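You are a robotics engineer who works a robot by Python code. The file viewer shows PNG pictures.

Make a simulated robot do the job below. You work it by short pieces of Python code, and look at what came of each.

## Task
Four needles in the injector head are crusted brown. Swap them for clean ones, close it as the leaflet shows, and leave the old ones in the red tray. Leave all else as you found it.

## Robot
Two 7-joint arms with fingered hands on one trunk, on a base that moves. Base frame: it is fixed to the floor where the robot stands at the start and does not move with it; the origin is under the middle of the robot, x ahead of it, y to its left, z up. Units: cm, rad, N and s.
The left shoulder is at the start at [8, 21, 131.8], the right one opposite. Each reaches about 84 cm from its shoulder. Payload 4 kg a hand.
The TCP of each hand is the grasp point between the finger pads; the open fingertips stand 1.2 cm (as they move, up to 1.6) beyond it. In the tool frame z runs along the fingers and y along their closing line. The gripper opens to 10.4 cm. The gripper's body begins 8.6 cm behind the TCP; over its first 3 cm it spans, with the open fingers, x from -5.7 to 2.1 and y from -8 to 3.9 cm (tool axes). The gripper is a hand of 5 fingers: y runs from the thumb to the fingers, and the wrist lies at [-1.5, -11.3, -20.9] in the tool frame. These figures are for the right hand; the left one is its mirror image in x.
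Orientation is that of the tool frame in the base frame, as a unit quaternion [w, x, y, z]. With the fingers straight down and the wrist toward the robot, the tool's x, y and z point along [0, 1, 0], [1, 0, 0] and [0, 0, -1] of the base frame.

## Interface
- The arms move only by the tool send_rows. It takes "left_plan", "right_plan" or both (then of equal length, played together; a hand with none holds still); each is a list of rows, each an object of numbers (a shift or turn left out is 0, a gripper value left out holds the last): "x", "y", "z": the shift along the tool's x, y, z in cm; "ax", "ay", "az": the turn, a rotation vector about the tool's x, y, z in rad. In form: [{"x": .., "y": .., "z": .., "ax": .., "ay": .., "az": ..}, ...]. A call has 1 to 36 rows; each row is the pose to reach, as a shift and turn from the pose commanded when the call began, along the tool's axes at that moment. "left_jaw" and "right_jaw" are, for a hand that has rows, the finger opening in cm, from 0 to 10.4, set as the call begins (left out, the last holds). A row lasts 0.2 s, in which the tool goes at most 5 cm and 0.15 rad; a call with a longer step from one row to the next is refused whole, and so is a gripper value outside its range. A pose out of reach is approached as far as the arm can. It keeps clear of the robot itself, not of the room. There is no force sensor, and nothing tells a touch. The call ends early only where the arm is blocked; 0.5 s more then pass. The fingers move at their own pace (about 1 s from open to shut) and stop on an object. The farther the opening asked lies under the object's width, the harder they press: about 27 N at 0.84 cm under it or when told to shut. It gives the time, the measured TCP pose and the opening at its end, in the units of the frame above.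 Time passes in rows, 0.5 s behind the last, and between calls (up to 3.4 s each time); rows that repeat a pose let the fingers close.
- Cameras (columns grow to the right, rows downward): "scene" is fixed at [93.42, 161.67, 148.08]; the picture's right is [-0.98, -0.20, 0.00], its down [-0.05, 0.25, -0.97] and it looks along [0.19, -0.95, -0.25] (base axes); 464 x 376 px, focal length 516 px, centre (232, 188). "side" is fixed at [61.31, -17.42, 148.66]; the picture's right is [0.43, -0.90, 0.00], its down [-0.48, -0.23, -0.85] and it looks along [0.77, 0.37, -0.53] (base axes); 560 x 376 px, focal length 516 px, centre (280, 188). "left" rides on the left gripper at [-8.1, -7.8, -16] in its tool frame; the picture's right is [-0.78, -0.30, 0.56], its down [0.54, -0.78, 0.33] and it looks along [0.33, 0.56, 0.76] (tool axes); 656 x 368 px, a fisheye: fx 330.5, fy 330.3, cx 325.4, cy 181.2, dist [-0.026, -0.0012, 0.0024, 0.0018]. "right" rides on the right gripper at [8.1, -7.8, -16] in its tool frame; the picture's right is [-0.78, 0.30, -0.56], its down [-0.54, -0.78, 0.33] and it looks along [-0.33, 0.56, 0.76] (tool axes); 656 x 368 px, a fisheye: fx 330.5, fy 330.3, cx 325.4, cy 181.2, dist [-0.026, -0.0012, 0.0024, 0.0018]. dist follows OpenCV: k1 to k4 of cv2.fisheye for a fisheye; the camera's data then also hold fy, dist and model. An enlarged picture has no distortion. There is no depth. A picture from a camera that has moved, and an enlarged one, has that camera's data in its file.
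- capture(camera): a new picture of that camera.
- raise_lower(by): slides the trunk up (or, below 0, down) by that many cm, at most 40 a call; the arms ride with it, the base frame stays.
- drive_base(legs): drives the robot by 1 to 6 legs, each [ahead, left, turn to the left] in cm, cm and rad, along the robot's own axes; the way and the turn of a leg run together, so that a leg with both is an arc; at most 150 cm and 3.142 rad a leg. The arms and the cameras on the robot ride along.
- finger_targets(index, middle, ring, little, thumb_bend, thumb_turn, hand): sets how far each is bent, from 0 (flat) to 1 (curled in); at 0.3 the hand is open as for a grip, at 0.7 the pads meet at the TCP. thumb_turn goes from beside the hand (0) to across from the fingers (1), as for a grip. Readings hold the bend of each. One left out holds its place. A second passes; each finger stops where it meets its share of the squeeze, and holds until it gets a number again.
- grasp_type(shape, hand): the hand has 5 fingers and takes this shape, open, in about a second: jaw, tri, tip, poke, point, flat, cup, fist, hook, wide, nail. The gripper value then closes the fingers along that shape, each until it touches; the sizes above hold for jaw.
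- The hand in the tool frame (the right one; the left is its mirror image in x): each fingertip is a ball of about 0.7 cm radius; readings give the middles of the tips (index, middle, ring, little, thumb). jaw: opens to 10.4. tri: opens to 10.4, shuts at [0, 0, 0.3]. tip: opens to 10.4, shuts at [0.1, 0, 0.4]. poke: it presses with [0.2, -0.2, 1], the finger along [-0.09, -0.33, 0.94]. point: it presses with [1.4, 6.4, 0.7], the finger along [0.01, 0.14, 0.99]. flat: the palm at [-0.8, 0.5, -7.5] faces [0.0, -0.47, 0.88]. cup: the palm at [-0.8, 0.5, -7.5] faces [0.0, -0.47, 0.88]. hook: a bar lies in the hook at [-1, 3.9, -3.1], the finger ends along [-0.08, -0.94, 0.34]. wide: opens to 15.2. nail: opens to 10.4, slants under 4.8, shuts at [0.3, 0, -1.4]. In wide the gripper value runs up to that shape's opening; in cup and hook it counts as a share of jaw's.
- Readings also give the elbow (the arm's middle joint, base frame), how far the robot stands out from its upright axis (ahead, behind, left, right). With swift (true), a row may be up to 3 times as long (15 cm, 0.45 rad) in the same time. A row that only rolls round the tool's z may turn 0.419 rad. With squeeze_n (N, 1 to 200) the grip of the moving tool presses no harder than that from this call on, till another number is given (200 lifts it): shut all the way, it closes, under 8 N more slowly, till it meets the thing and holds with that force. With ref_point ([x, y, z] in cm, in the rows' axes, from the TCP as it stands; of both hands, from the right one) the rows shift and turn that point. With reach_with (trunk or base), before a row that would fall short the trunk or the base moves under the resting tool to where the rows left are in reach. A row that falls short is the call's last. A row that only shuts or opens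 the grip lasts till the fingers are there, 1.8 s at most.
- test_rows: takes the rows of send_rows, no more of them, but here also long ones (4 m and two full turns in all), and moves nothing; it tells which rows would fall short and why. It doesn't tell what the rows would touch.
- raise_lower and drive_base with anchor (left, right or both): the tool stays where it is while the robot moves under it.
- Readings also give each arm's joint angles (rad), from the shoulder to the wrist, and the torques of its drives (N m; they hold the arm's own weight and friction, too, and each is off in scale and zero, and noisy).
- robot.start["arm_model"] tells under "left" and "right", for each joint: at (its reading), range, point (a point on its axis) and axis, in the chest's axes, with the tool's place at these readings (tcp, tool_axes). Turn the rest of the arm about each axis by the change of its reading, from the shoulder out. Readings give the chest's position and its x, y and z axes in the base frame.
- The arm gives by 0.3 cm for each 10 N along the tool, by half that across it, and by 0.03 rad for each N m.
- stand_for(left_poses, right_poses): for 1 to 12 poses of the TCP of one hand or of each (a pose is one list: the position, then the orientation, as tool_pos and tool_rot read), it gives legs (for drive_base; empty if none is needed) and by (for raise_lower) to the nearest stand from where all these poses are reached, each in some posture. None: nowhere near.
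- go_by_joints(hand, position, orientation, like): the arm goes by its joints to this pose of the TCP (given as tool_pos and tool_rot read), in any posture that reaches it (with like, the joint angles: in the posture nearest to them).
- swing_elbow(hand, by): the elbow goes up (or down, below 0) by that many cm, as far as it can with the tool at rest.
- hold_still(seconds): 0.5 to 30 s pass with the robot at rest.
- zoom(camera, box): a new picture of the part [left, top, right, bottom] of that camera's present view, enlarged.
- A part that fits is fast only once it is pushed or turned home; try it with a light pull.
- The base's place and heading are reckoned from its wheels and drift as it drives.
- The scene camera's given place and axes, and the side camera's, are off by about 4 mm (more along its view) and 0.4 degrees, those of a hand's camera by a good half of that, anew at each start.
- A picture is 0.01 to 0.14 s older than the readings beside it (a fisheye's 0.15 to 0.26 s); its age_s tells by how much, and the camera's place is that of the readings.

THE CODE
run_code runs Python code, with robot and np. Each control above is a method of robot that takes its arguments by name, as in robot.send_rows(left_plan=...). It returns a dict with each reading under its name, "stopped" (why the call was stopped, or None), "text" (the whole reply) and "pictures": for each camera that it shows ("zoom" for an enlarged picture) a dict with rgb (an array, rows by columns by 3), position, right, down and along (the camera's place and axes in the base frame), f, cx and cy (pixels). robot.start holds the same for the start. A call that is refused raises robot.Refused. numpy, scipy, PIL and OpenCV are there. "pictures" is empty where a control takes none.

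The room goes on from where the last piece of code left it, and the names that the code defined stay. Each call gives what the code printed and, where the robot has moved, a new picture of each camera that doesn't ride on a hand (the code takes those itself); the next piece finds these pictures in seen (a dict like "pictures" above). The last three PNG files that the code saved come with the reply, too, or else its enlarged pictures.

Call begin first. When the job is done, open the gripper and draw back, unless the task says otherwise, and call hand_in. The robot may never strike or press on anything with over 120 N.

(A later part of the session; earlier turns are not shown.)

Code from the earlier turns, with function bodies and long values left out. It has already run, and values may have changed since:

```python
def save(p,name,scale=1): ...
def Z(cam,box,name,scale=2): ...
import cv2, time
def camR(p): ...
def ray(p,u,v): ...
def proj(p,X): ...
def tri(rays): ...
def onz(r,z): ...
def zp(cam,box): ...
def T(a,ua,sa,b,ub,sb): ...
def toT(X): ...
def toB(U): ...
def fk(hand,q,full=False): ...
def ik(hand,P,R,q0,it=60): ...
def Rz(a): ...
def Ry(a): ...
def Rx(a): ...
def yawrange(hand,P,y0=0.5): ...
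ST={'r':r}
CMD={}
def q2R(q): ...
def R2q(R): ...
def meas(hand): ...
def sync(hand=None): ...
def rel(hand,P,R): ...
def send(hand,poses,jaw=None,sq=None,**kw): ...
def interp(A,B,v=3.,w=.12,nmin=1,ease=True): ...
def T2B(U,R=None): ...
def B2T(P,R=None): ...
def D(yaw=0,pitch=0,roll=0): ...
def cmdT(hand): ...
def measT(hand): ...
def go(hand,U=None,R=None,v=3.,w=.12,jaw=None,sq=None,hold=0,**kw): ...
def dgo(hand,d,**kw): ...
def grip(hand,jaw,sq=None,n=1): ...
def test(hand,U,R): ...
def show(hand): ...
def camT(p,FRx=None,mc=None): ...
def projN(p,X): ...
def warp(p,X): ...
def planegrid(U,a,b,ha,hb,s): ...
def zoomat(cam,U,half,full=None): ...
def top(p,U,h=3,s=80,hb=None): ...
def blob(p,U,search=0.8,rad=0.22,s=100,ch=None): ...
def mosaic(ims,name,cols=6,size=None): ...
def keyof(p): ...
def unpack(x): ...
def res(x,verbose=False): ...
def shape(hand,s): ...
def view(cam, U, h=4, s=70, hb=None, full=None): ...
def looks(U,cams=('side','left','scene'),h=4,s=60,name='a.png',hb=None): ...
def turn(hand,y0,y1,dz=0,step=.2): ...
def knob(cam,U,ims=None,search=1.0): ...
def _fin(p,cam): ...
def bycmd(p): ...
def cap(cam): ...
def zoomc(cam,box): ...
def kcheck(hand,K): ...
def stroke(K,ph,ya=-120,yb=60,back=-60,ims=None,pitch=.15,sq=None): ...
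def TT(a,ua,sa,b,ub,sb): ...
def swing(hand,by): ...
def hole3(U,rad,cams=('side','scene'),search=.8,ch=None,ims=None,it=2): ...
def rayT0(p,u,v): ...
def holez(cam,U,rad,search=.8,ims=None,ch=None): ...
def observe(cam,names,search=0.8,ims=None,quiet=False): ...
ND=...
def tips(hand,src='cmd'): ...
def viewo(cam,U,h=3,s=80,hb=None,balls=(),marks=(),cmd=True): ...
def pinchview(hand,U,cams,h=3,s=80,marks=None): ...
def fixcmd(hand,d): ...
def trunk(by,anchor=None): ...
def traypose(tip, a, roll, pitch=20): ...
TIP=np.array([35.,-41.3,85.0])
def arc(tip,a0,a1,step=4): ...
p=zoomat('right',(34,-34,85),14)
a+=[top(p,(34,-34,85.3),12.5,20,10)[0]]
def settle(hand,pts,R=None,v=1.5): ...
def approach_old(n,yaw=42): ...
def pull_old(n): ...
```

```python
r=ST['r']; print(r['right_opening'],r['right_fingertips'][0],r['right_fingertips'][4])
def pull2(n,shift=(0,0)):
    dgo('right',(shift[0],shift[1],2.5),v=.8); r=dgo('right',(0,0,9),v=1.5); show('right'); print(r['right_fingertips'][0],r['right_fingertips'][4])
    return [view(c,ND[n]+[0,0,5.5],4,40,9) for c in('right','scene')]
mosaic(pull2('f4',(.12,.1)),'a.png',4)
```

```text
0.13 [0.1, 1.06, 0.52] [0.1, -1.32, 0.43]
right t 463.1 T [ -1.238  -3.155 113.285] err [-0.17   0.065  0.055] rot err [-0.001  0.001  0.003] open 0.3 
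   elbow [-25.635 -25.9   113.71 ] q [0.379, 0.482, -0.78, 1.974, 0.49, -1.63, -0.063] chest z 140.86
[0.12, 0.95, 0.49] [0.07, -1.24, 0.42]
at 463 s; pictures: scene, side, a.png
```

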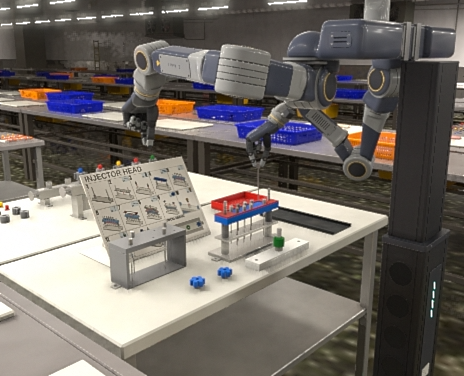

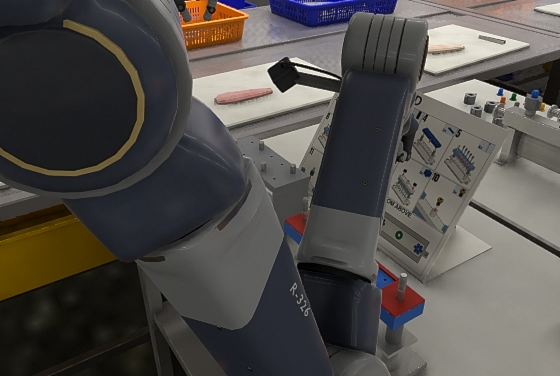

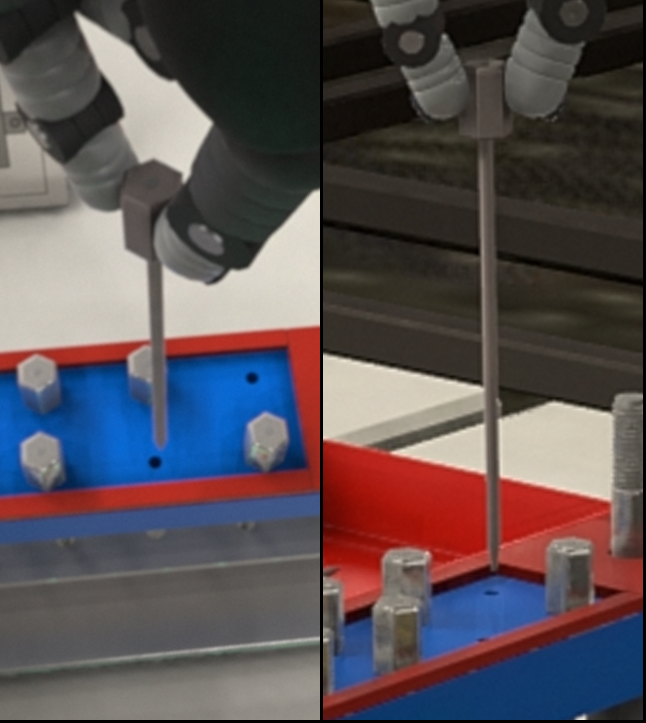

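```python
def to_tray(tip,aend=79,down=15):
    tip=np.array(tip,float)
    dgo('right',(0,0,3.8),v=2)
    go('right',(10,-30,118),D(0,15,0),v=4)
    trunk(-down)
    ps=[traypose(tip+[0,0,z],25,-25) for z in(7,4,2)]
    go('right',*ps[0],v=3)
    settle('right',[p[0] for p in ps[1:]],v=2)
    a=[view('right',tip+[-1,5,3],10,20)]
    go('right',*traypose(tip+[0,0,.1],25,-25),v=.7)
    arc(tip,25,aend); show('right')
    a+=[view('right',tip+[-1,6,2],10,20)]
    grip('right',2.5,n=4)
    dgo('right',(0,0,4),v=2)
    go('right',(28,-33,104),D(0,20,0),v=3)
    p=zoomat('right',(34,-34,85),14); a+=[top(p,(34,-34,85.3),12.5,20,10)[0]]
    mosaic(a,'b.png',3)
to_tray((33.2,-39,85.0))
```

```text
chest 140.82 -> 125.77
offset [-0.189 -0.031  0.175] spread [0.006 0.007 0.   ]
right t 478.5 T [ 32.544 -26.631  87.75 ] err [0.164 0.107 0.061] rot err [-0.004 -0.007  0.   ] open 0.45 
   elbow [-15.731 -26.975 105.652] q [0.258, 0.888, -0.536, 0.618, -0.063, -0.48, 0.335] chest z 125.85
at 484 s; pictures: scene, side, b.png
```

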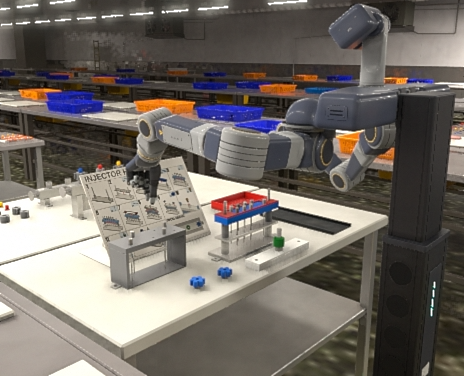

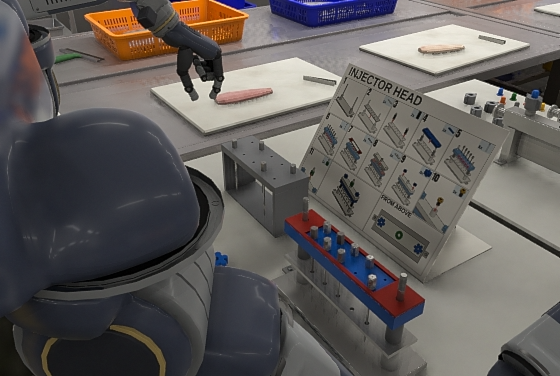

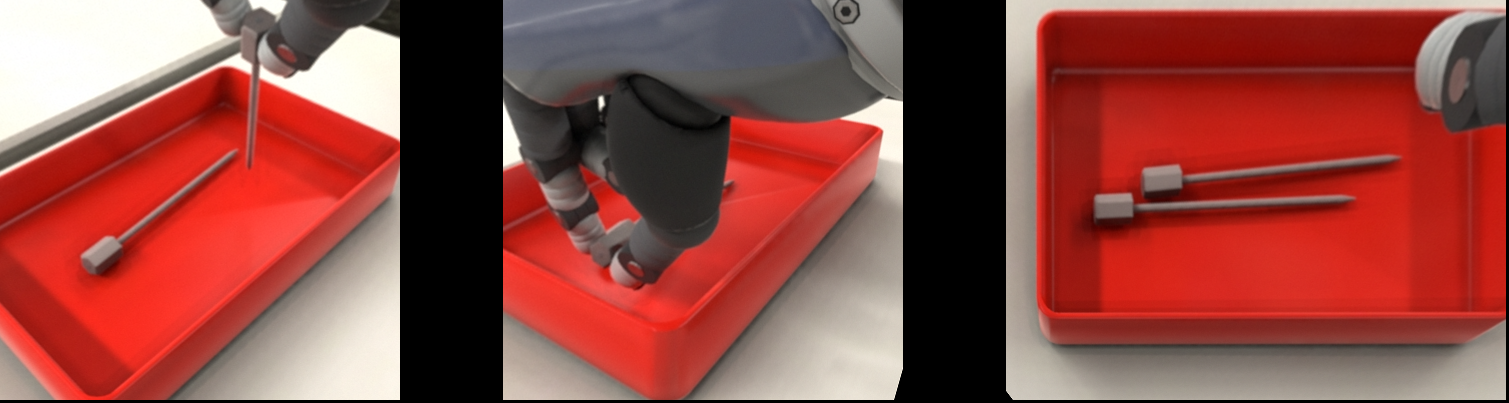

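```python
approach_old('b2')
```

```text
chest 125.93 -> 140.95
offset [ 0.067  0.106 -0.137] spread [0.061 0.04  0.044]
right t 496.8 T [  1.301   3.607 100.245] err [-0.111  0.086  0.015] rot err [-0.002 -0.005  0.003] open 2.34 
   elbow [-27.73 -24.72 112.23] q [0.298, 0.379, -0.96, 1.592, 0.326, -1.152, -0.023] chest z 140.93
at 497 s; pictures: scene, side, a.png
```

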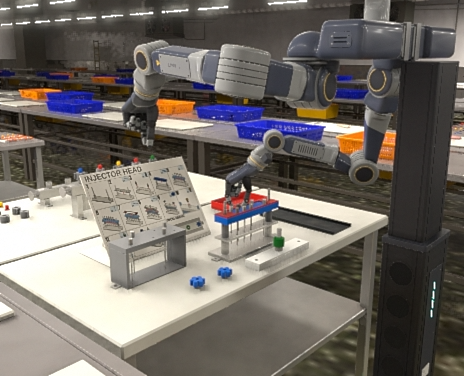

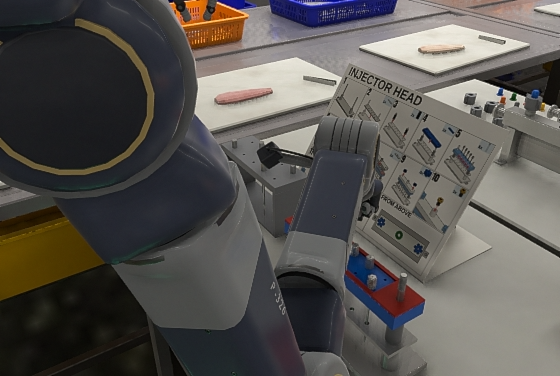

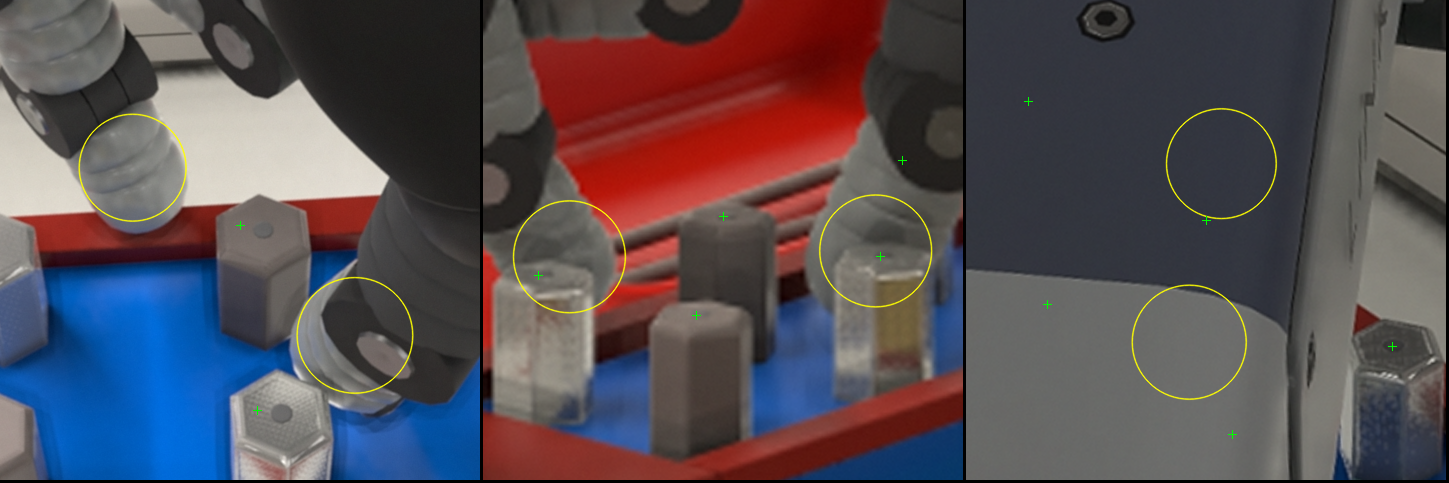

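```python
dgo('right',(.07,-.17,0),hold=1)
a0=pinchview('right',ND['b2']+[0,0,-.3],('right',),s=60)
def pull_old(n):
    grip('right',0,sq=7); r=send('right',[CMD['right']]*5); print(r['right_opening'],r['right_fingertips'][0],r['right_fingertips'][4])
    r=dgo('right',(0,0,1.5),v=.5); t=r['right_fingertips']
    a=pinchview('right',ND[n]+[0,0,.5],('right','scene'),s=60)
    if not 1.9<t[0][1]-t[4][1]<2.7: mosaic(a,'a.png'); raise RuntimeError(str(t))
    return a+pull2(n)
mosaic(a0+pull_old('b2'),'a.png',5)
```

```text
0.61 [0.11, 0.95, 0.41] [-0.03, -1.22, 0.26]
right t 506.0 T [  1.399   3.228 113.246] err [-0.082 -0.122  0.016] rot err [-0.004 -0.005  0.003] open 0.6 
   elbow [-20.179 -24.966 115.874] q [0.211, 0.651, -0.855, 1.791, 0.482, -1.524, 0.134] chest z 140.93
[0.11, 0.95, 0.41] [0.17, -1.14, 0.27]
at 506 s; pictures: scene, side, a.png
```

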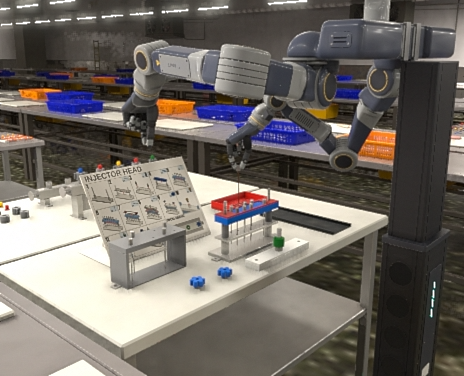

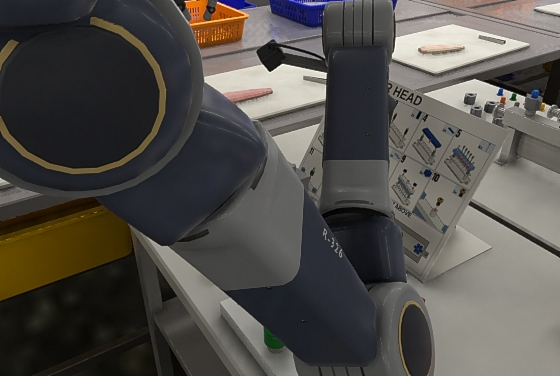

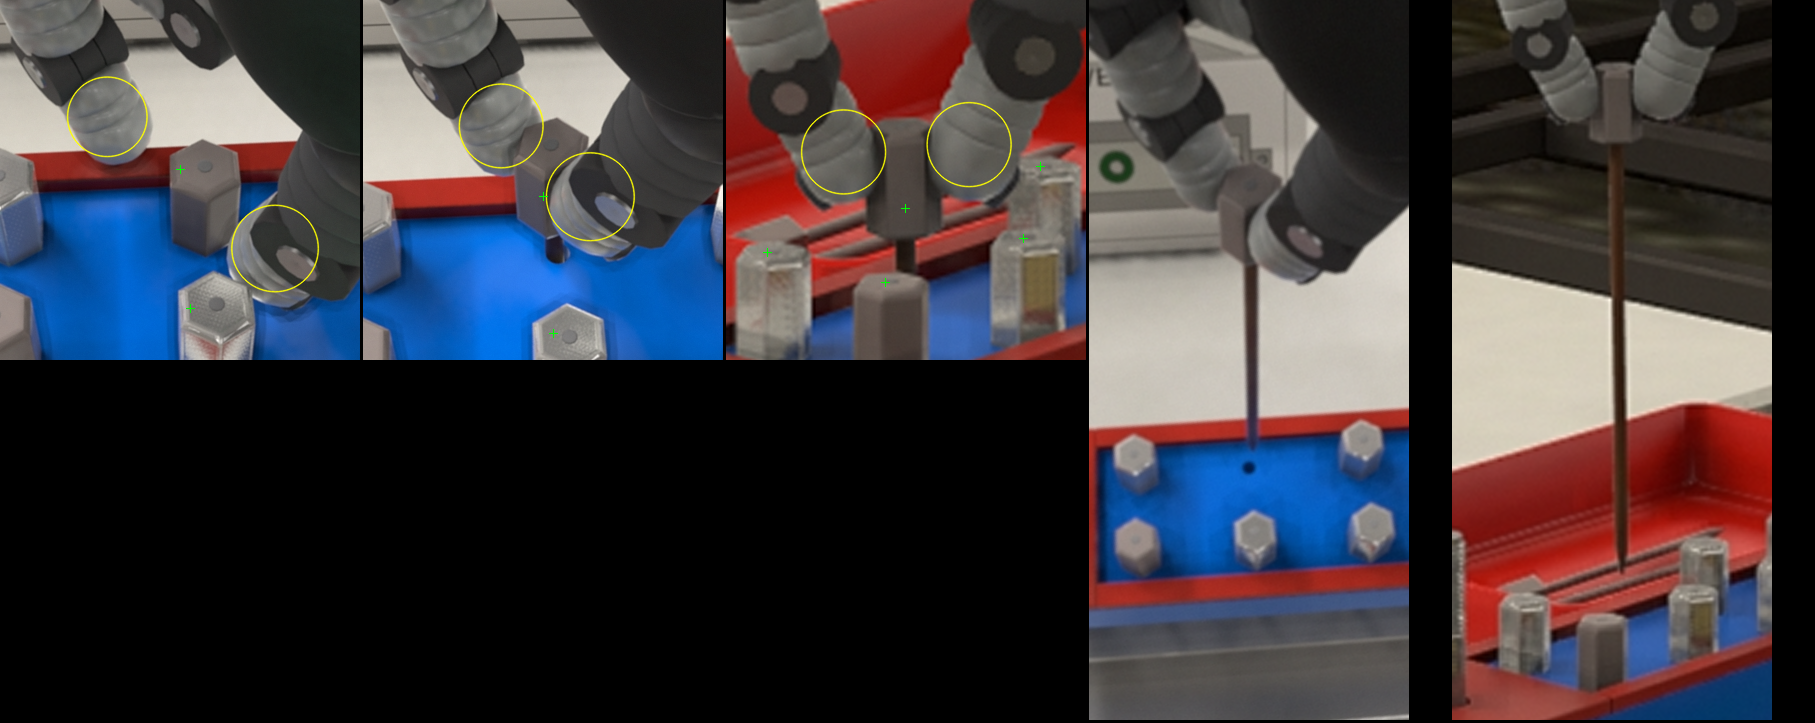

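```python
to_tray((37.6,-39.0,85.0),aend=78,down=18)
def approach_old(n,yaw=42,up=15,extra=(0,0,0)):
    go('right',(12,-28,104),D(10,10,0),v=4)
    trunk(up)
    c=ND[n]+.1*np.array([np.cos(np.radians(yaw)),np.sin(np.radians(yaw)),0])+extra
    go('right',c+[0,0,11],D(yaw),v=4,jaw=2.3)
    settle('right',[c+[0,0,z] for z in(5,3.5,2.6,1.9)])
    go('right',c+[0,0,1.4],v=.7,hold=1)
    a=pinchview('right',ND[n]+[0,0,.3],('right','scene'))
    show('right'); mosaic(a,'a.png',3); return c
c=approach_old('f1',up=18)
```

```text
chest 140.83 -> 122.71
offset [-0.036 -0.03   0.161] spread [0.014 0.002 0.06 ]
right t 522.3 T [ 36.771 -26.66   88.046] err [0.062 0.119 0.158] rot err [-0.002 -0.006 -0.   ] open 0.49 
   elbow [-11.091 -25.145 107.766] q [0.169, 1.114, -0.564, 0.305, 0.054, -0.4, 0.305] chest z 122.74
chest 122.78 -> 140.86
offset [ 0.148 -0.38  -0.056] spread [0.063 0.074 0.074]
right t 540.2 T [ -1.386   6.97  101.664] err [-0.161  0.063 -0.086] rot err [ 0.    -0.005 -0.   ] open 2.47 
   elbow [-26.161 -24.276 112.868] q [0.239, 0.41, -1.049, 1.646, 0.26, -1.197, 0.161] chest z 140.83
at 540 s; pictures: scene, side, b.png, a.png
```

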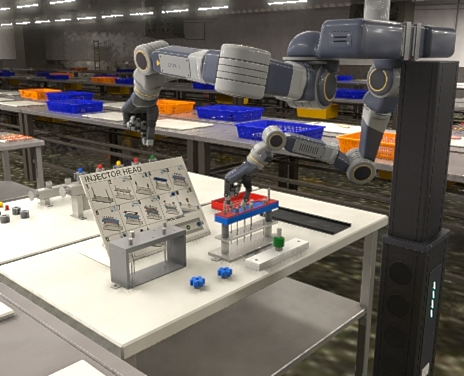

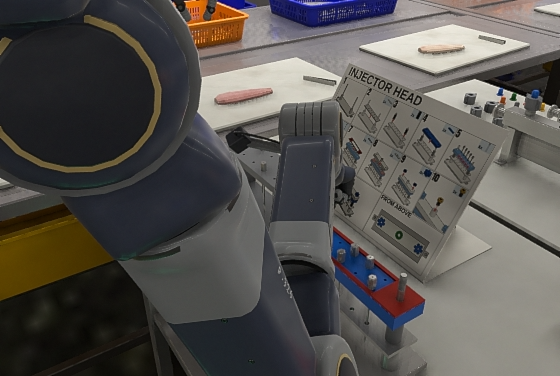

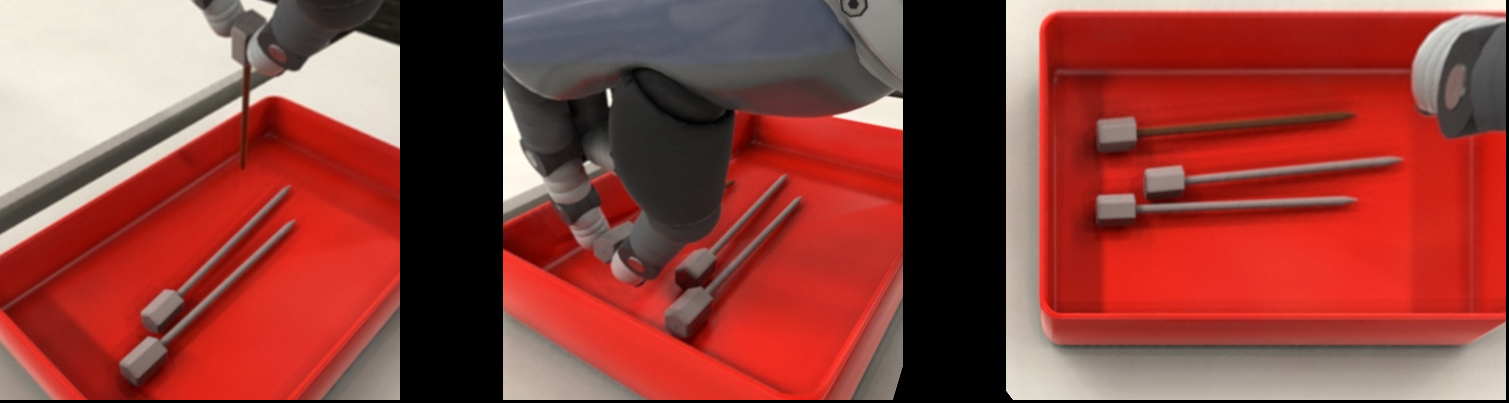

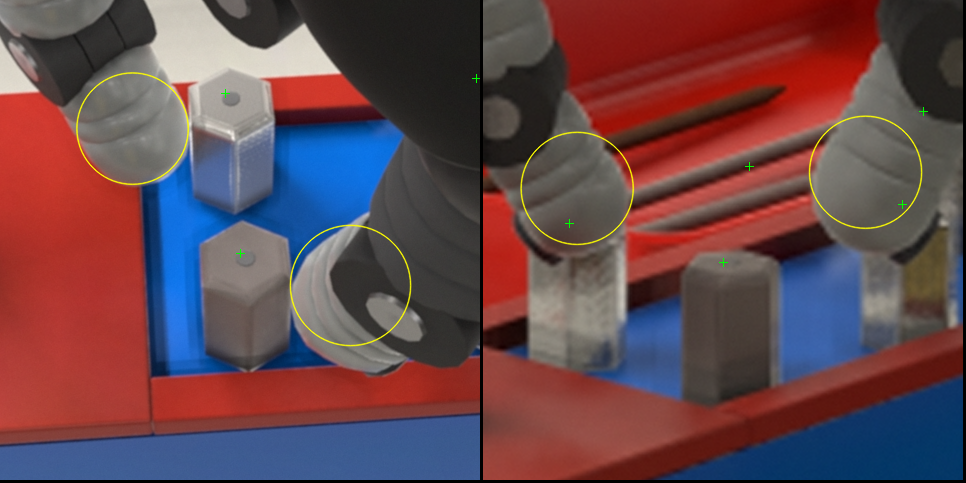

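```python
go('right',c+[0,0,-.08],v=.7,hold=1); show('right')
a0=pinchview('right',ND['f1']+[0,0,-.3],('right',),s=60)
mosaic(a0+pull_old('f1'),'a.png',5)
```

```text
right t 541.3 T [ -1.225   6.856 100.234] err [ 0.    -0.051 -0.036] rot err [-0.    -0.007 -0.   ] open 2.46 
   elbow [-27.327 -24.017 112.849] q [0.25, 0.384, -1.054, 1.616, 0.246, -1.152, 0.145] chest z 140.83
0.84 [0.13, 1.02, 0.41] [-0.02, -1.25, 0.28]
right t 549.6 T [ -1.263   6.969 113.244] err [-0.037  0.062 -0.026] rot err [-0.    -0.007 -0.   ] open 0.79 
   elbow [-19.517 -23.517 116.342] q [0.127, 0.663, -0.927, 1.817, 0.419, -1.532, 0.286] chest z 140.78
[0.13, 1.02, 0.41] [-0.02, -1.25, 0.28]
at 550 s; pictures: scene, side, a.png
```

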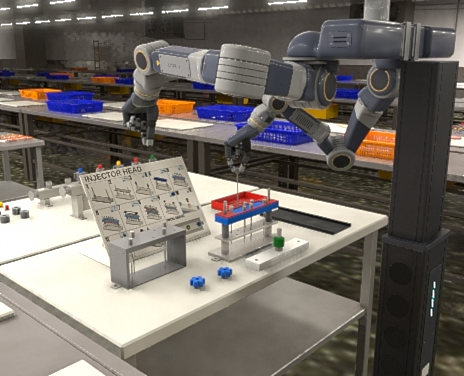

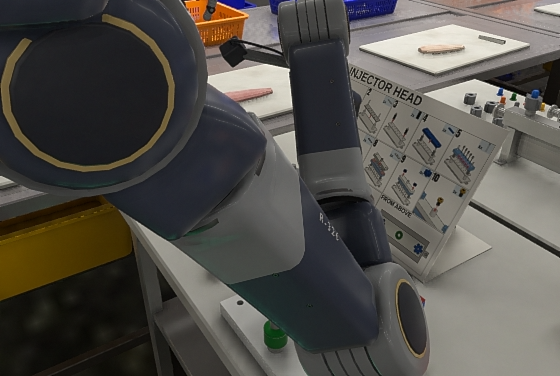

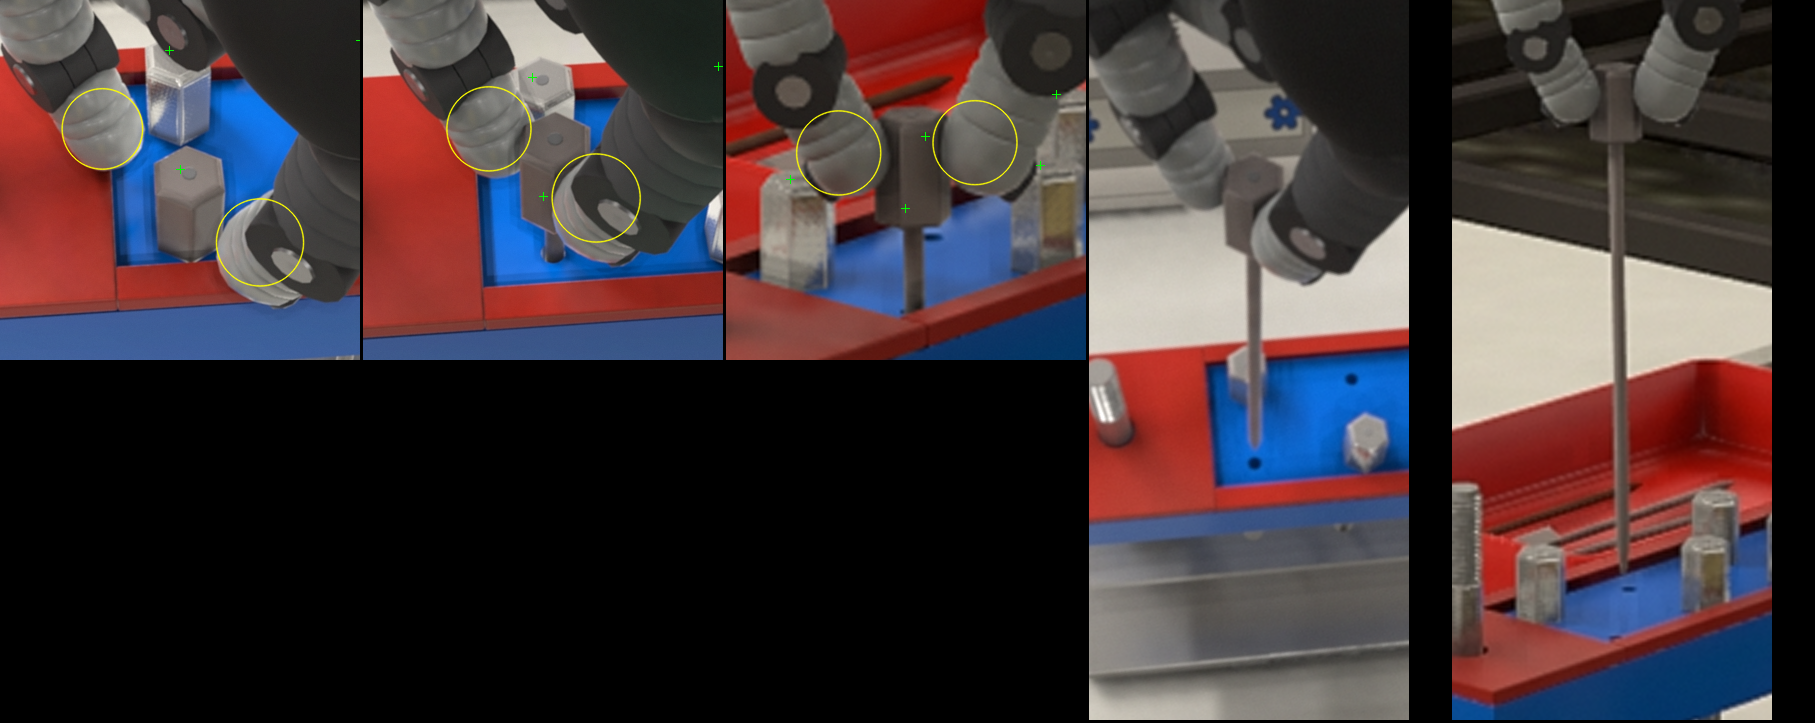

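```python
to_tray((32.8,-42.5,85.0),aend=76,down=15)
go('right',(10,-32,104),D(10,10,0),v=4); trunk(15)
go('right',(-6,-46,108),D(0,0,0),v=4); show('right')
mosaic([view('scene',(0,0,94),11,50,8),view('side',(0,0,94),11,50,10)],'a.png',1)
```

```text
chest 140.85 -> 125.77
offset [-0.34   0.278  0.204] spread [0.018 0.042 0.115]
right t 566.1 T [ 31.583 -30.617  88.205] err [-0.181 -0.244 -0.079] rot err [-0.003 -0.003 -0.001] open 0.0 
   elbow [-16.662 -28.846 105.465] q [0.372, 0.883, -0.625, 0.668, 0.065, -0.483, 0.244] chest z 125.79
chest 125.79 -> 140.79
right t 577.0 T [ -5.744 -46.256 107.844] err [ 0.256 -0.256 -0.156] rot err [ 0.001 -0.007  0.002] open 2.63 
   elbow [-36.165 -30.592 112.724] q [1.44, 0.419, -0.588, 1.728, 0.689, -1.56, -0.642] chest z 140.83
at 577 s; pictures: scene, side, b.png
```

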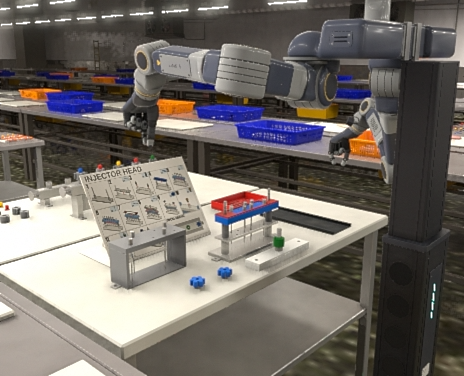

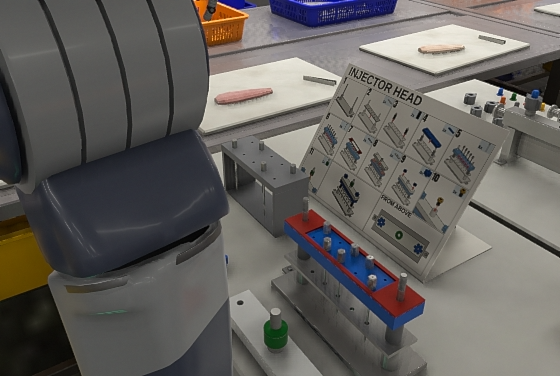

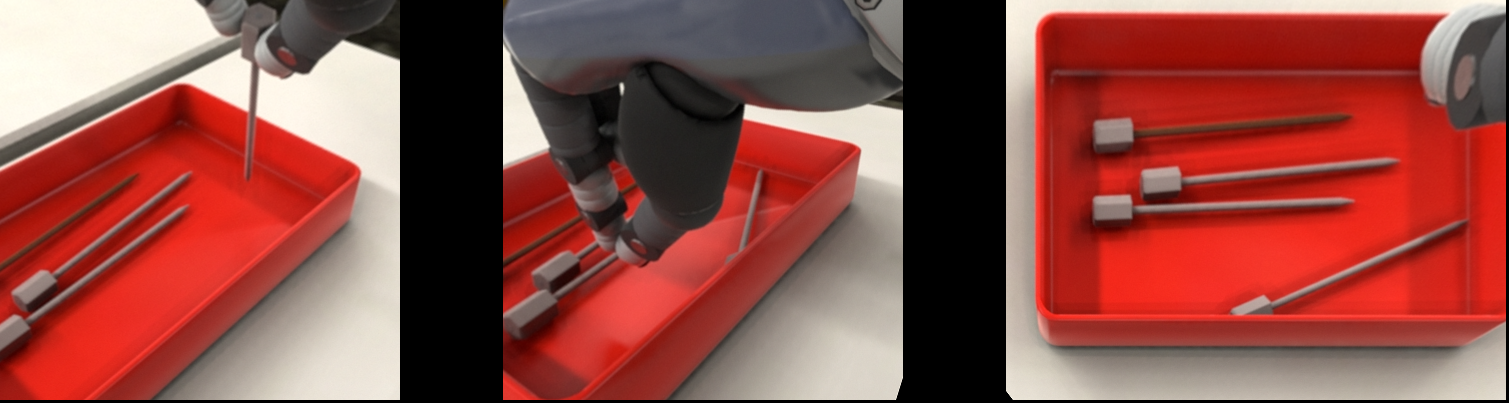

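```python
r=robot.drive_base(legs=[[-7,0,0]]); ST['r']=r; print(r['stopped'],r['robot x, y, heading'],B2T([*r['robot x, y, heading'][:2],0])); sync()
mosaic([view('scene',(0,0,94),10,55,8),view('side',(0,0,94),10,55,9)],'a.png',1)
ims=[]; HOLE={}
for n in('f1','b2','f4','b5'):
    U=ND[n]-[0,0,1.8]; HOLE[n]=U.copy()
    for cam in('side','scene'):
        c_,q=holez(cam,U,.21,.3,ims,2); print(n,cam,c_-U,q)
mosaic(ims,'b.png',8,150)
```

```text
None [75.48, 27.06, -0.533] [-52.35    0.337  -0.085]
f1 side [-0.042 -0.044 -0.   ] (np.float32(0.2141731), np.float32(0.59183675))
f1 scene [-0.34  -0.052  0.   ] (np.float32(0.18923494), np.float32(0.0))
b2 side [-0.029 -0.048 -0.   ] (np.float32(0.21453889), np.float32(0.5810811))
b2 scene [-0.058 -0.09  -0.   ] (np.float32(0.21820453), np.float32(0.3898305))
f4 side [-0.048 -0.03  -0.   ] (np.float32(0.21553263), np.float32(0.70547944))
f4 scene [-0.363 -0.031  0.   ] (np.float32(0.21214494), np.float32(0.015625))
b5 side [-0.033 -0.02   0.   ] (np.float32(0.21534333), np.float32(0.6486486))
b5 scene [-0.079 -0.021 -0.   ] (np.float32(0.21371756), np.float32(0.42285714))
at 579 s; pictures: scene, side, a.png, b.png
```

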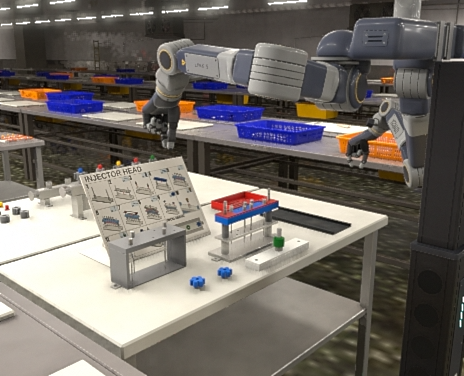

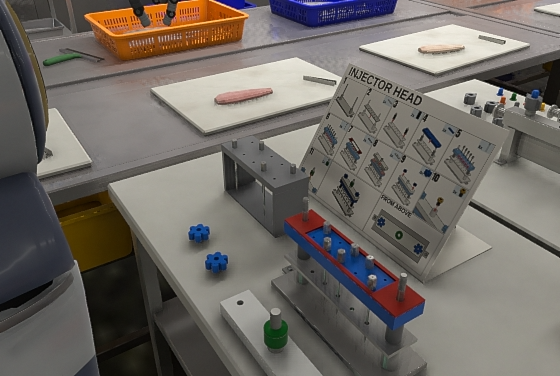

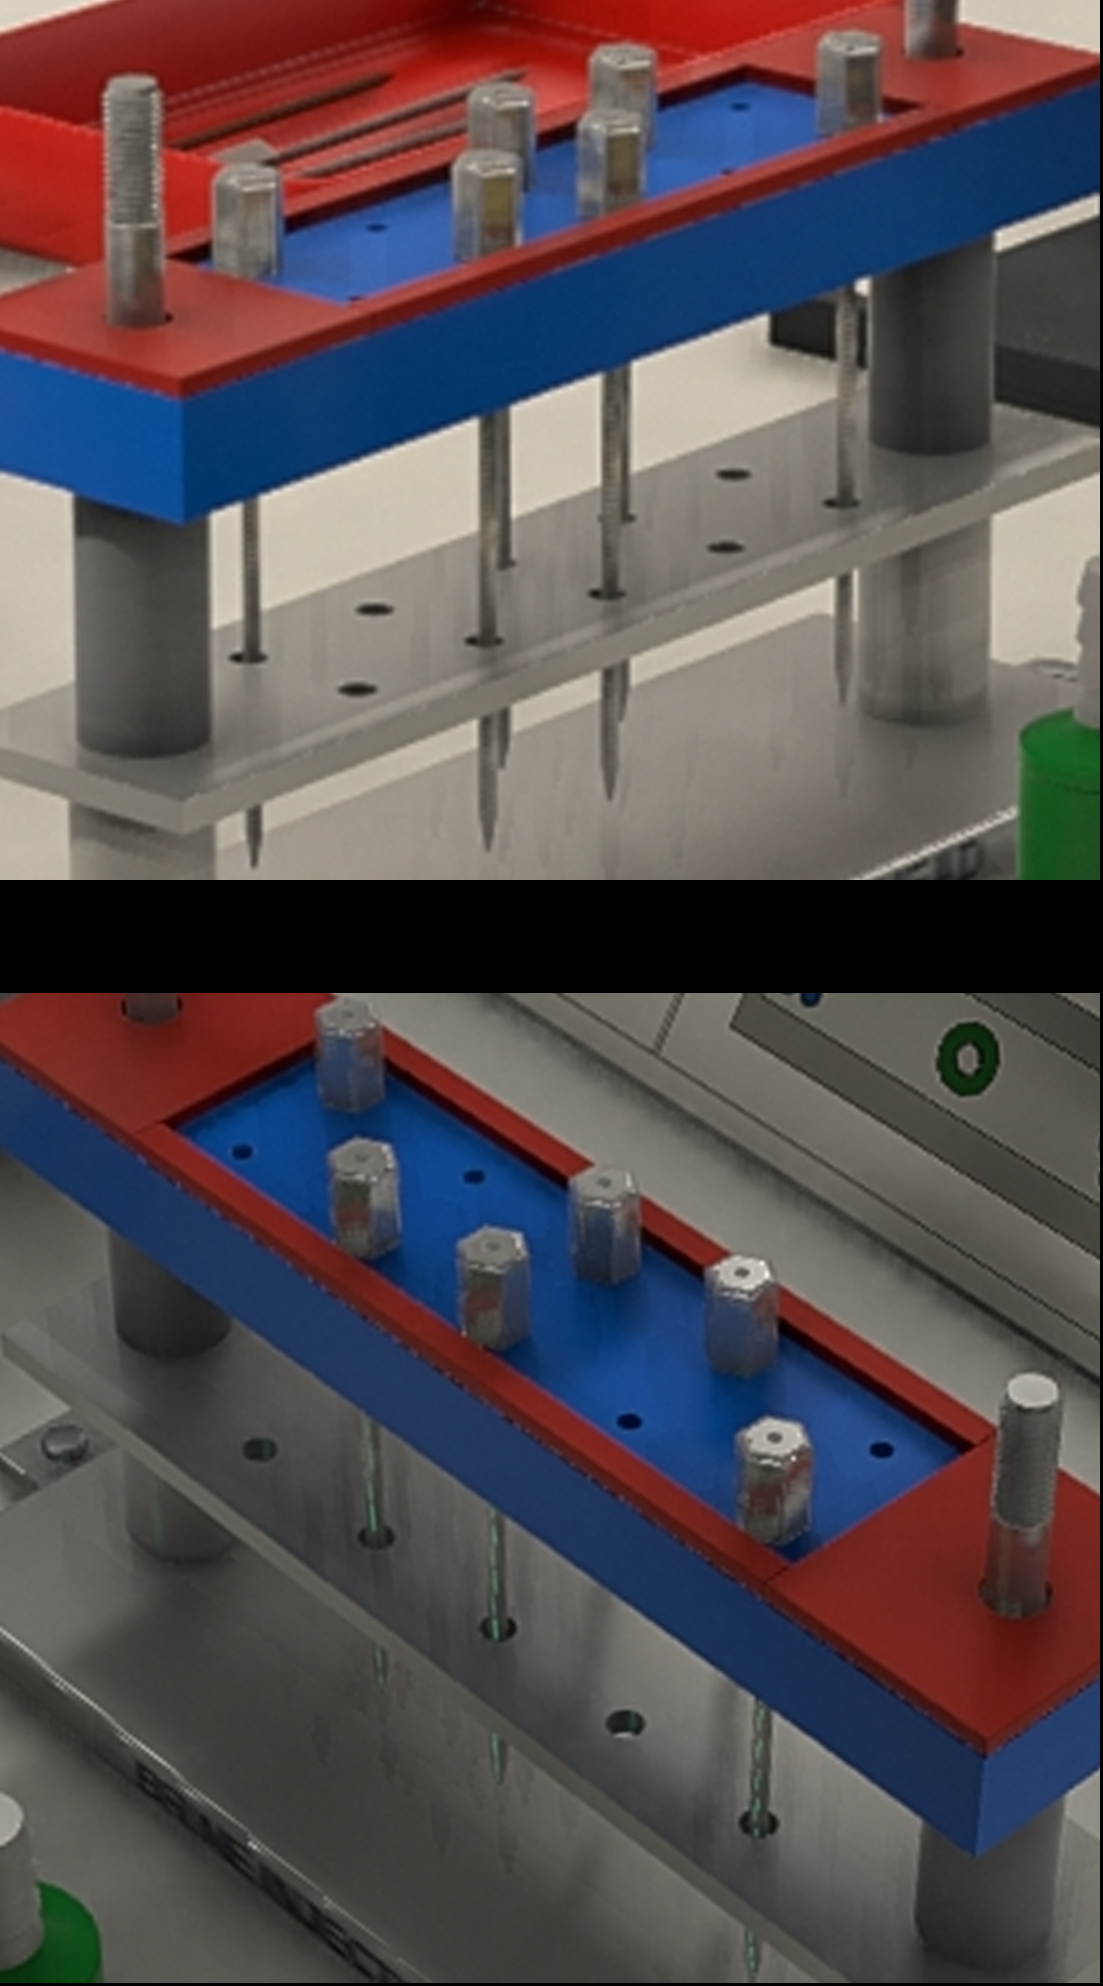

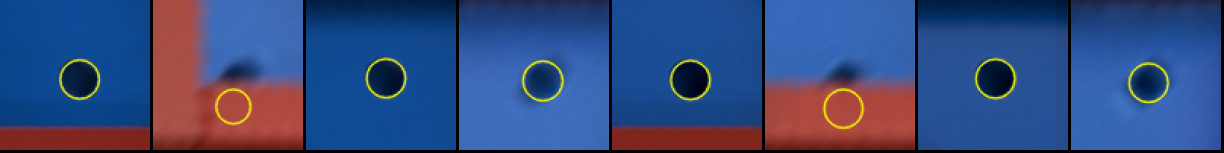

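```python
for n in HOLE: HOLE[n]=ND[n]+np.array([-.055,-.055,-1.77])
RN={'F1':np.array([4.8,44.07,98.58]),'B2':np.array([9.215,40.065,98.58]),'F4':np.array([4.8,32.05,98.58]),'B5':np.array([9.218,28.04,98.58])}
FULL={c_:cap(c_) for c_ in('side','scene')}
def strip(cam,n,zc=105.,hh=7.2):
    U=HOLE[n].copy(); U[2]=zc
    return zoomat(cam,U,hh,FULL[cam])
REF={(cam,n):[strip(cam,n) for _ in range(3)] for cam in('side','scene') for n in HOLE}
grip('left',2.3,n=3)
def approach_new(n,yaw=-30,first=False):
    c=RN[n]+.1*np.array([np.cos(np.radians(yaw)),np.sin(np.radians(yaw)),0])
    go('left',c+[0,0,12],D(yaw),v=4,jaw=2.3)
    settle('left',[c+[0,0,z] for z in(5,3.5,2.6,1.9)])
    go('left',c+[0,0,1.4],v=.7,hold=1); show('left')
    mosaic(pinchview('left',RN[n]+[0,0,.3],('left','scene','side'),marks=[RN[n]]),'a.png',3); return c
c=approach_new('F4')
```

```text
offset [ 0.32   0.054 -0.183] spread [0.081 0.095 0.089]
left t 587.6 T [ 5.006 32.033 99.992] err [0.12  0.033 0.012] rot err [ 0.002 -0.002  0.001] open 2.34 
   elbow [-31.974  47.122 130.959] q [1.021, 1.22, -1.813, 1.173, 1.63, -0.618, -0.496] chest z 140.77
at 588 s; pictures: scene, side, a.png
```

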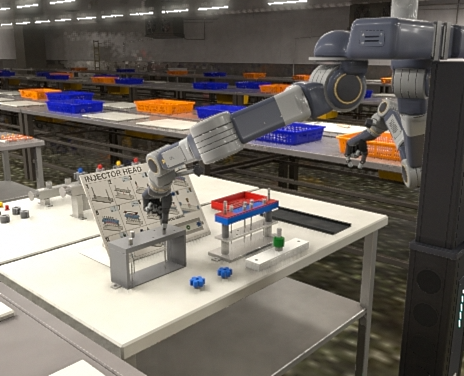

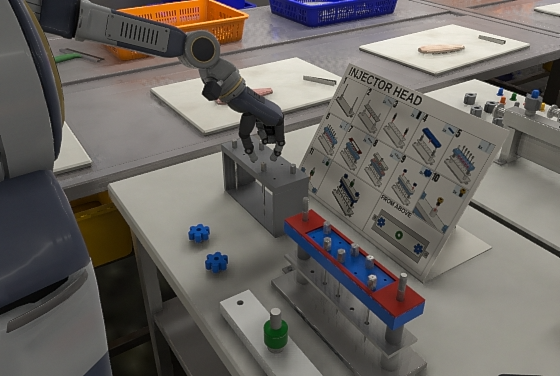

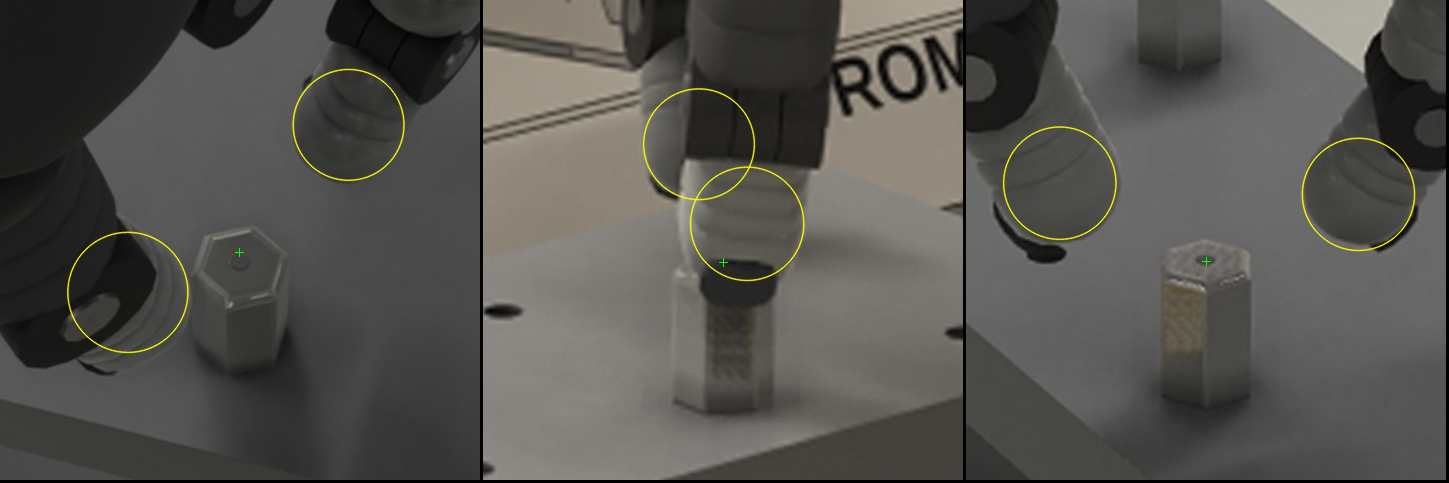

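```python
def pull_new(n,c):
    go('left',c+[0,0,-.15],v=.7,hold=1); show('left')
    grip('left',0,sq=7); r=send('left',[CMD['left']]*6); t=r['left_fingertips']; print(r['left_opening'],t[0],t[4])
    r=dgo('left',(0,0,1.5),v=.5); t=r['left_fingertips']; print(r['left_opening'],t[0],t[4])
    a=pinchview('left',RN[n]+[0,0,.5],('left','scene','side'),s=60,marks=[RN[n]])
    mosaic(a,'a.png')
    if not 1.9<t[0][1]-t[4][1]<2.7: raise RuntimeError(str(t))
    dgo('left',(0,0,2.5),v=.8); r=dgo('left',(0,0,9),v=1.5); show('left'); t=r['left_fingertips']; print(r['left_opening'],t[0],t[4])
    mosaic([view(c_,RN[n]+[0,0,5.5],4,45,9) for c_ in('left','scene','side')],'b.png')
pull_new('F4',c)
```

```text
left t 588.7 T [ 4.83  32.03  98.392] err [-0.057  0.03  -0.038] rot err [ 0.002 -0.002  0.001] open 2.34 
   elbow [-31.645  46.772 129.679] q [1.019, 1.182, -1.815, 1.143, 1.623, -0.604, -0.527] chest z 140.77
1.05 [-0.09, 1.11, 0.46] [0.01, -1.31, 0.08]
1.05 [-0.09, 1.11, 0.46] [0.01, -1.31, 0.08]
left t 596.6 T [  4.836  31.842 111.533] err [-0.05  -0.158  0.103] rot err [ 0.002 -0.002  0.001] open 1.05 
   elbow [-32.437  49.198 137.157] q [1.075, 1.45, -1.712, 1.361, 1.677, -0.784, -0.332] chest z 140.6
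1.05 [-0.03, 1.01, 0.4] [0.05, -1.25, 0.17]
at 597 s; pictures: scene, side, a.png, b.png
```

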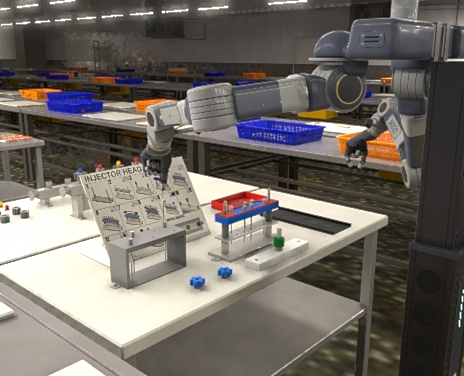

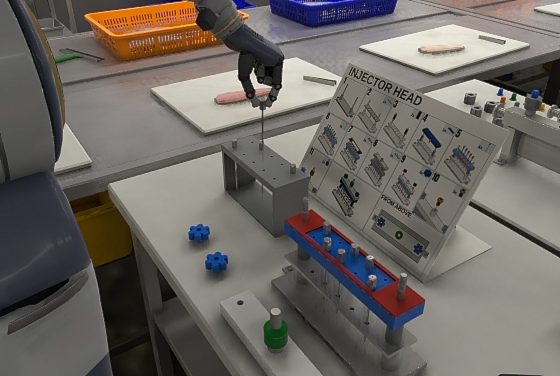

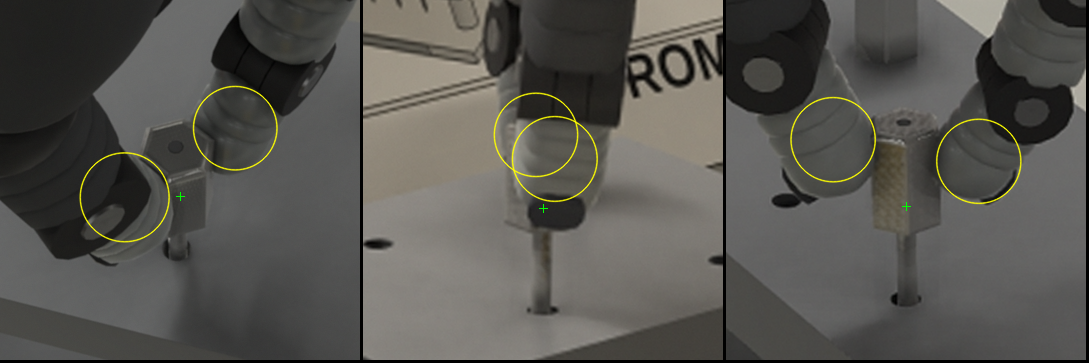

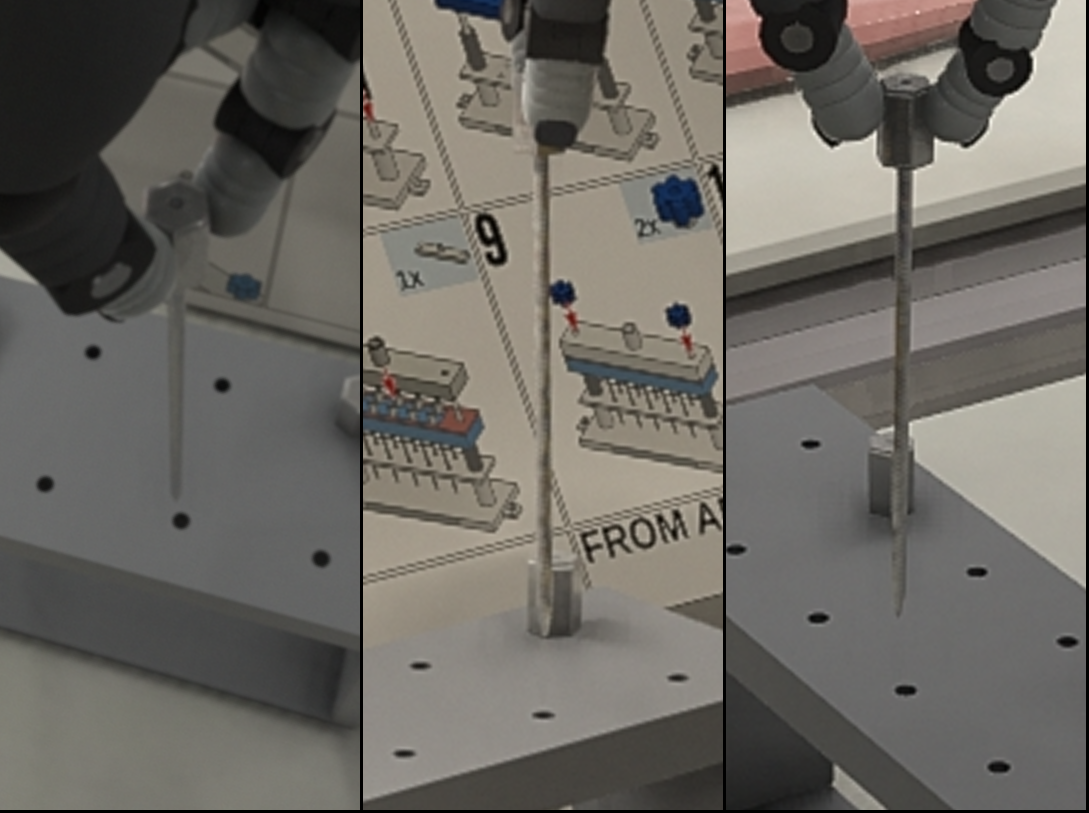

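```python
from scipy.ndimage import map_coordinates, uniform_filter1d, gaussian_filter
NL=12.85  # TCP to needle tip
def shaft(n,ztip,zlo=None,zhi=None,draw=None):
    H=HOLE[n]; s=100; hw=1.3; planes=[]
    zhi=zhi or min(ztip+10.3,110.5); zlo=zlo or max(ztip+1.3,99.3)
    for cam in('side','scene'):
        p=strip(cam,n); o=camT(p)['position']; d=H-o; d[2]=0; d/=np.linalg.norm(d); a=np.cross(d,[0,0,1])
        z0,z1=97.6,112.6; G=planegrid([H[0],H[1],(z0+z1)/2],a,[0,0,-1],hw,(z1-z0)/2,s)
        im=warp(p,G).astype(float); rf=np.mean([warp(q,G).astype(float) for q in REF[(cam,n)]],0)
        zs=G[:,0,2]; rows=np.where((zs>zlo)&(zs<zhi))[0][::3]
        side_=np.r_[0:25,235:260]; g=np.median((im[rows][:,side_]+1)/(rf[rows][:,side_]+1),axis=(0,1)); 
        Dm=gaussian_filter(np.abs(im-rf*g).mean(2),(3,1)); Dm=np.tanh(Dm/14)
        B=uniform_filter1d(Dm,34,axis=1); M=B-.5*(np.roll(B,34,1)+np.roll(B,-34,1))
        t=(zs[rows]-zlo)/(zhi-zlo)
        def sc(xb,xt): return map_coordinates(M,[rows,(xb+(xt-xb)*t+hw)*s-.5],order=1,mode='nearest').mean()
        xs=np.arange(-.85,.86,.05); S=np.array([[sc(xb,xt) for xt in xs] for xb in xs]); i,j=np.unravel_index(S.argmax(),S.shape)
        f=np.arange(-.06,.061,.01); S2=np.array([[sc(xs[i]+u_,xs[j]+v_) for v_ in f] for u_ in f]); i2,j2=np.unravel_index(S2.argmax(),S2.shape)
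        xb,xt=xs[i]+f[i2],xs[j]+f[j2]
        Pb=np.array([H[0],H[1],zlo])+a*xb; Pt=np.array([H[0],H[1],zhi])+a*xt
        nrm=np.cross(Pb-o,Pt-o); nrm/=np.linalg.norm(nrm); planes.append((nrm,nrm@o,S2.max()))
        if draw is not None:
            v=np.clip(im*1.3,0,255).astype(np.uint8).copy()
            def px(x,z): return int((x+hw)*s),int((z1-z)*s)
            for z in np.arange(max(ztip,98),zhi,.8):
                x=xb+(xt-xb)*(z-zlo)/(zhi-zlo)
                for e in(-.3,.3): cv2.circle(v,px(x+e,z),2,(255,255,0),-1)
            cv2.drawMarker(v,px(0,H[2]),(0,255,0),cv2.MARKER_CROSS,14,1); cv2.line(v,px(-1.3,ztip),px(-.6,ztip),(0,255,255),1)
            draw.append(cv2.resize(v,None,fx=.7,fy=.7,interpolation=cv2.INTER_AREA))
    def at(z):
        A=np.array([pl[0][:2] for pl in planes]); b=np.array([pl[1]-pl[0][2]*z for pl in planes]); return np.linalg.solve(A,b)
    tilt=(at(zhi)-at(zlo))/(zhi-zlo)
    print(n,'tip off',at(ztip)-H[:2],'at hole',at(H[2])-H[:2],'head off',at(ztip+12.4)-H[:2],'tilt',tilt,'scores',[round(pl[2],2) for pl in planes])
    return at,tilt
def over(n,yaw=-50):
    U,R=cmdT('left'); go('left',[U[0],U[1],117.8],v=2)
    c=HOLE[n].copy(); c[:2]+=.1*np.array([np.cos(np.radians(yaw)),np.sin(np.radians(yaw))])
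    go('left',[c[0],c[1],117.8],D(yaw),v=3)
    settle('left',[[c[0],c[1],z] for z in(116,115)])
    go('left',[c[0],c[1],113.8],v=.8,hold=2); show('left')
over('b5'); dr=[]; at,tilt=shaft('b5',113.8-NL,draw=dr)
mosaic(dr+[view('left',HOLE['b5']+[0,0,5],3,70,7.5)],'a.png')
```

```text
offset [-0.086  0.113  0.036] spread [0.084 0.014 0.   ]
left t 605.6 T [  1.3    -7.018 113.696] err [-0.01  -0.046 -0.104] rot err [-0.003 -0.     0.003] open 0.94 
   elbow [-15.496  30.279 140.612] q [0.208, 1.576, -1.78, 1.368, 1.377, -0.75, 0.394] chest z 140.51
b5 tip off [-0.821  0.65 ] at hole [-0.979  0.784] head off [ 0.009 -0.051] tilt [ 0.067 -0.057] scores [np.float64(0.5), np.float64(0.79)]
at 606 s; pictures: scene, side, a.png
```

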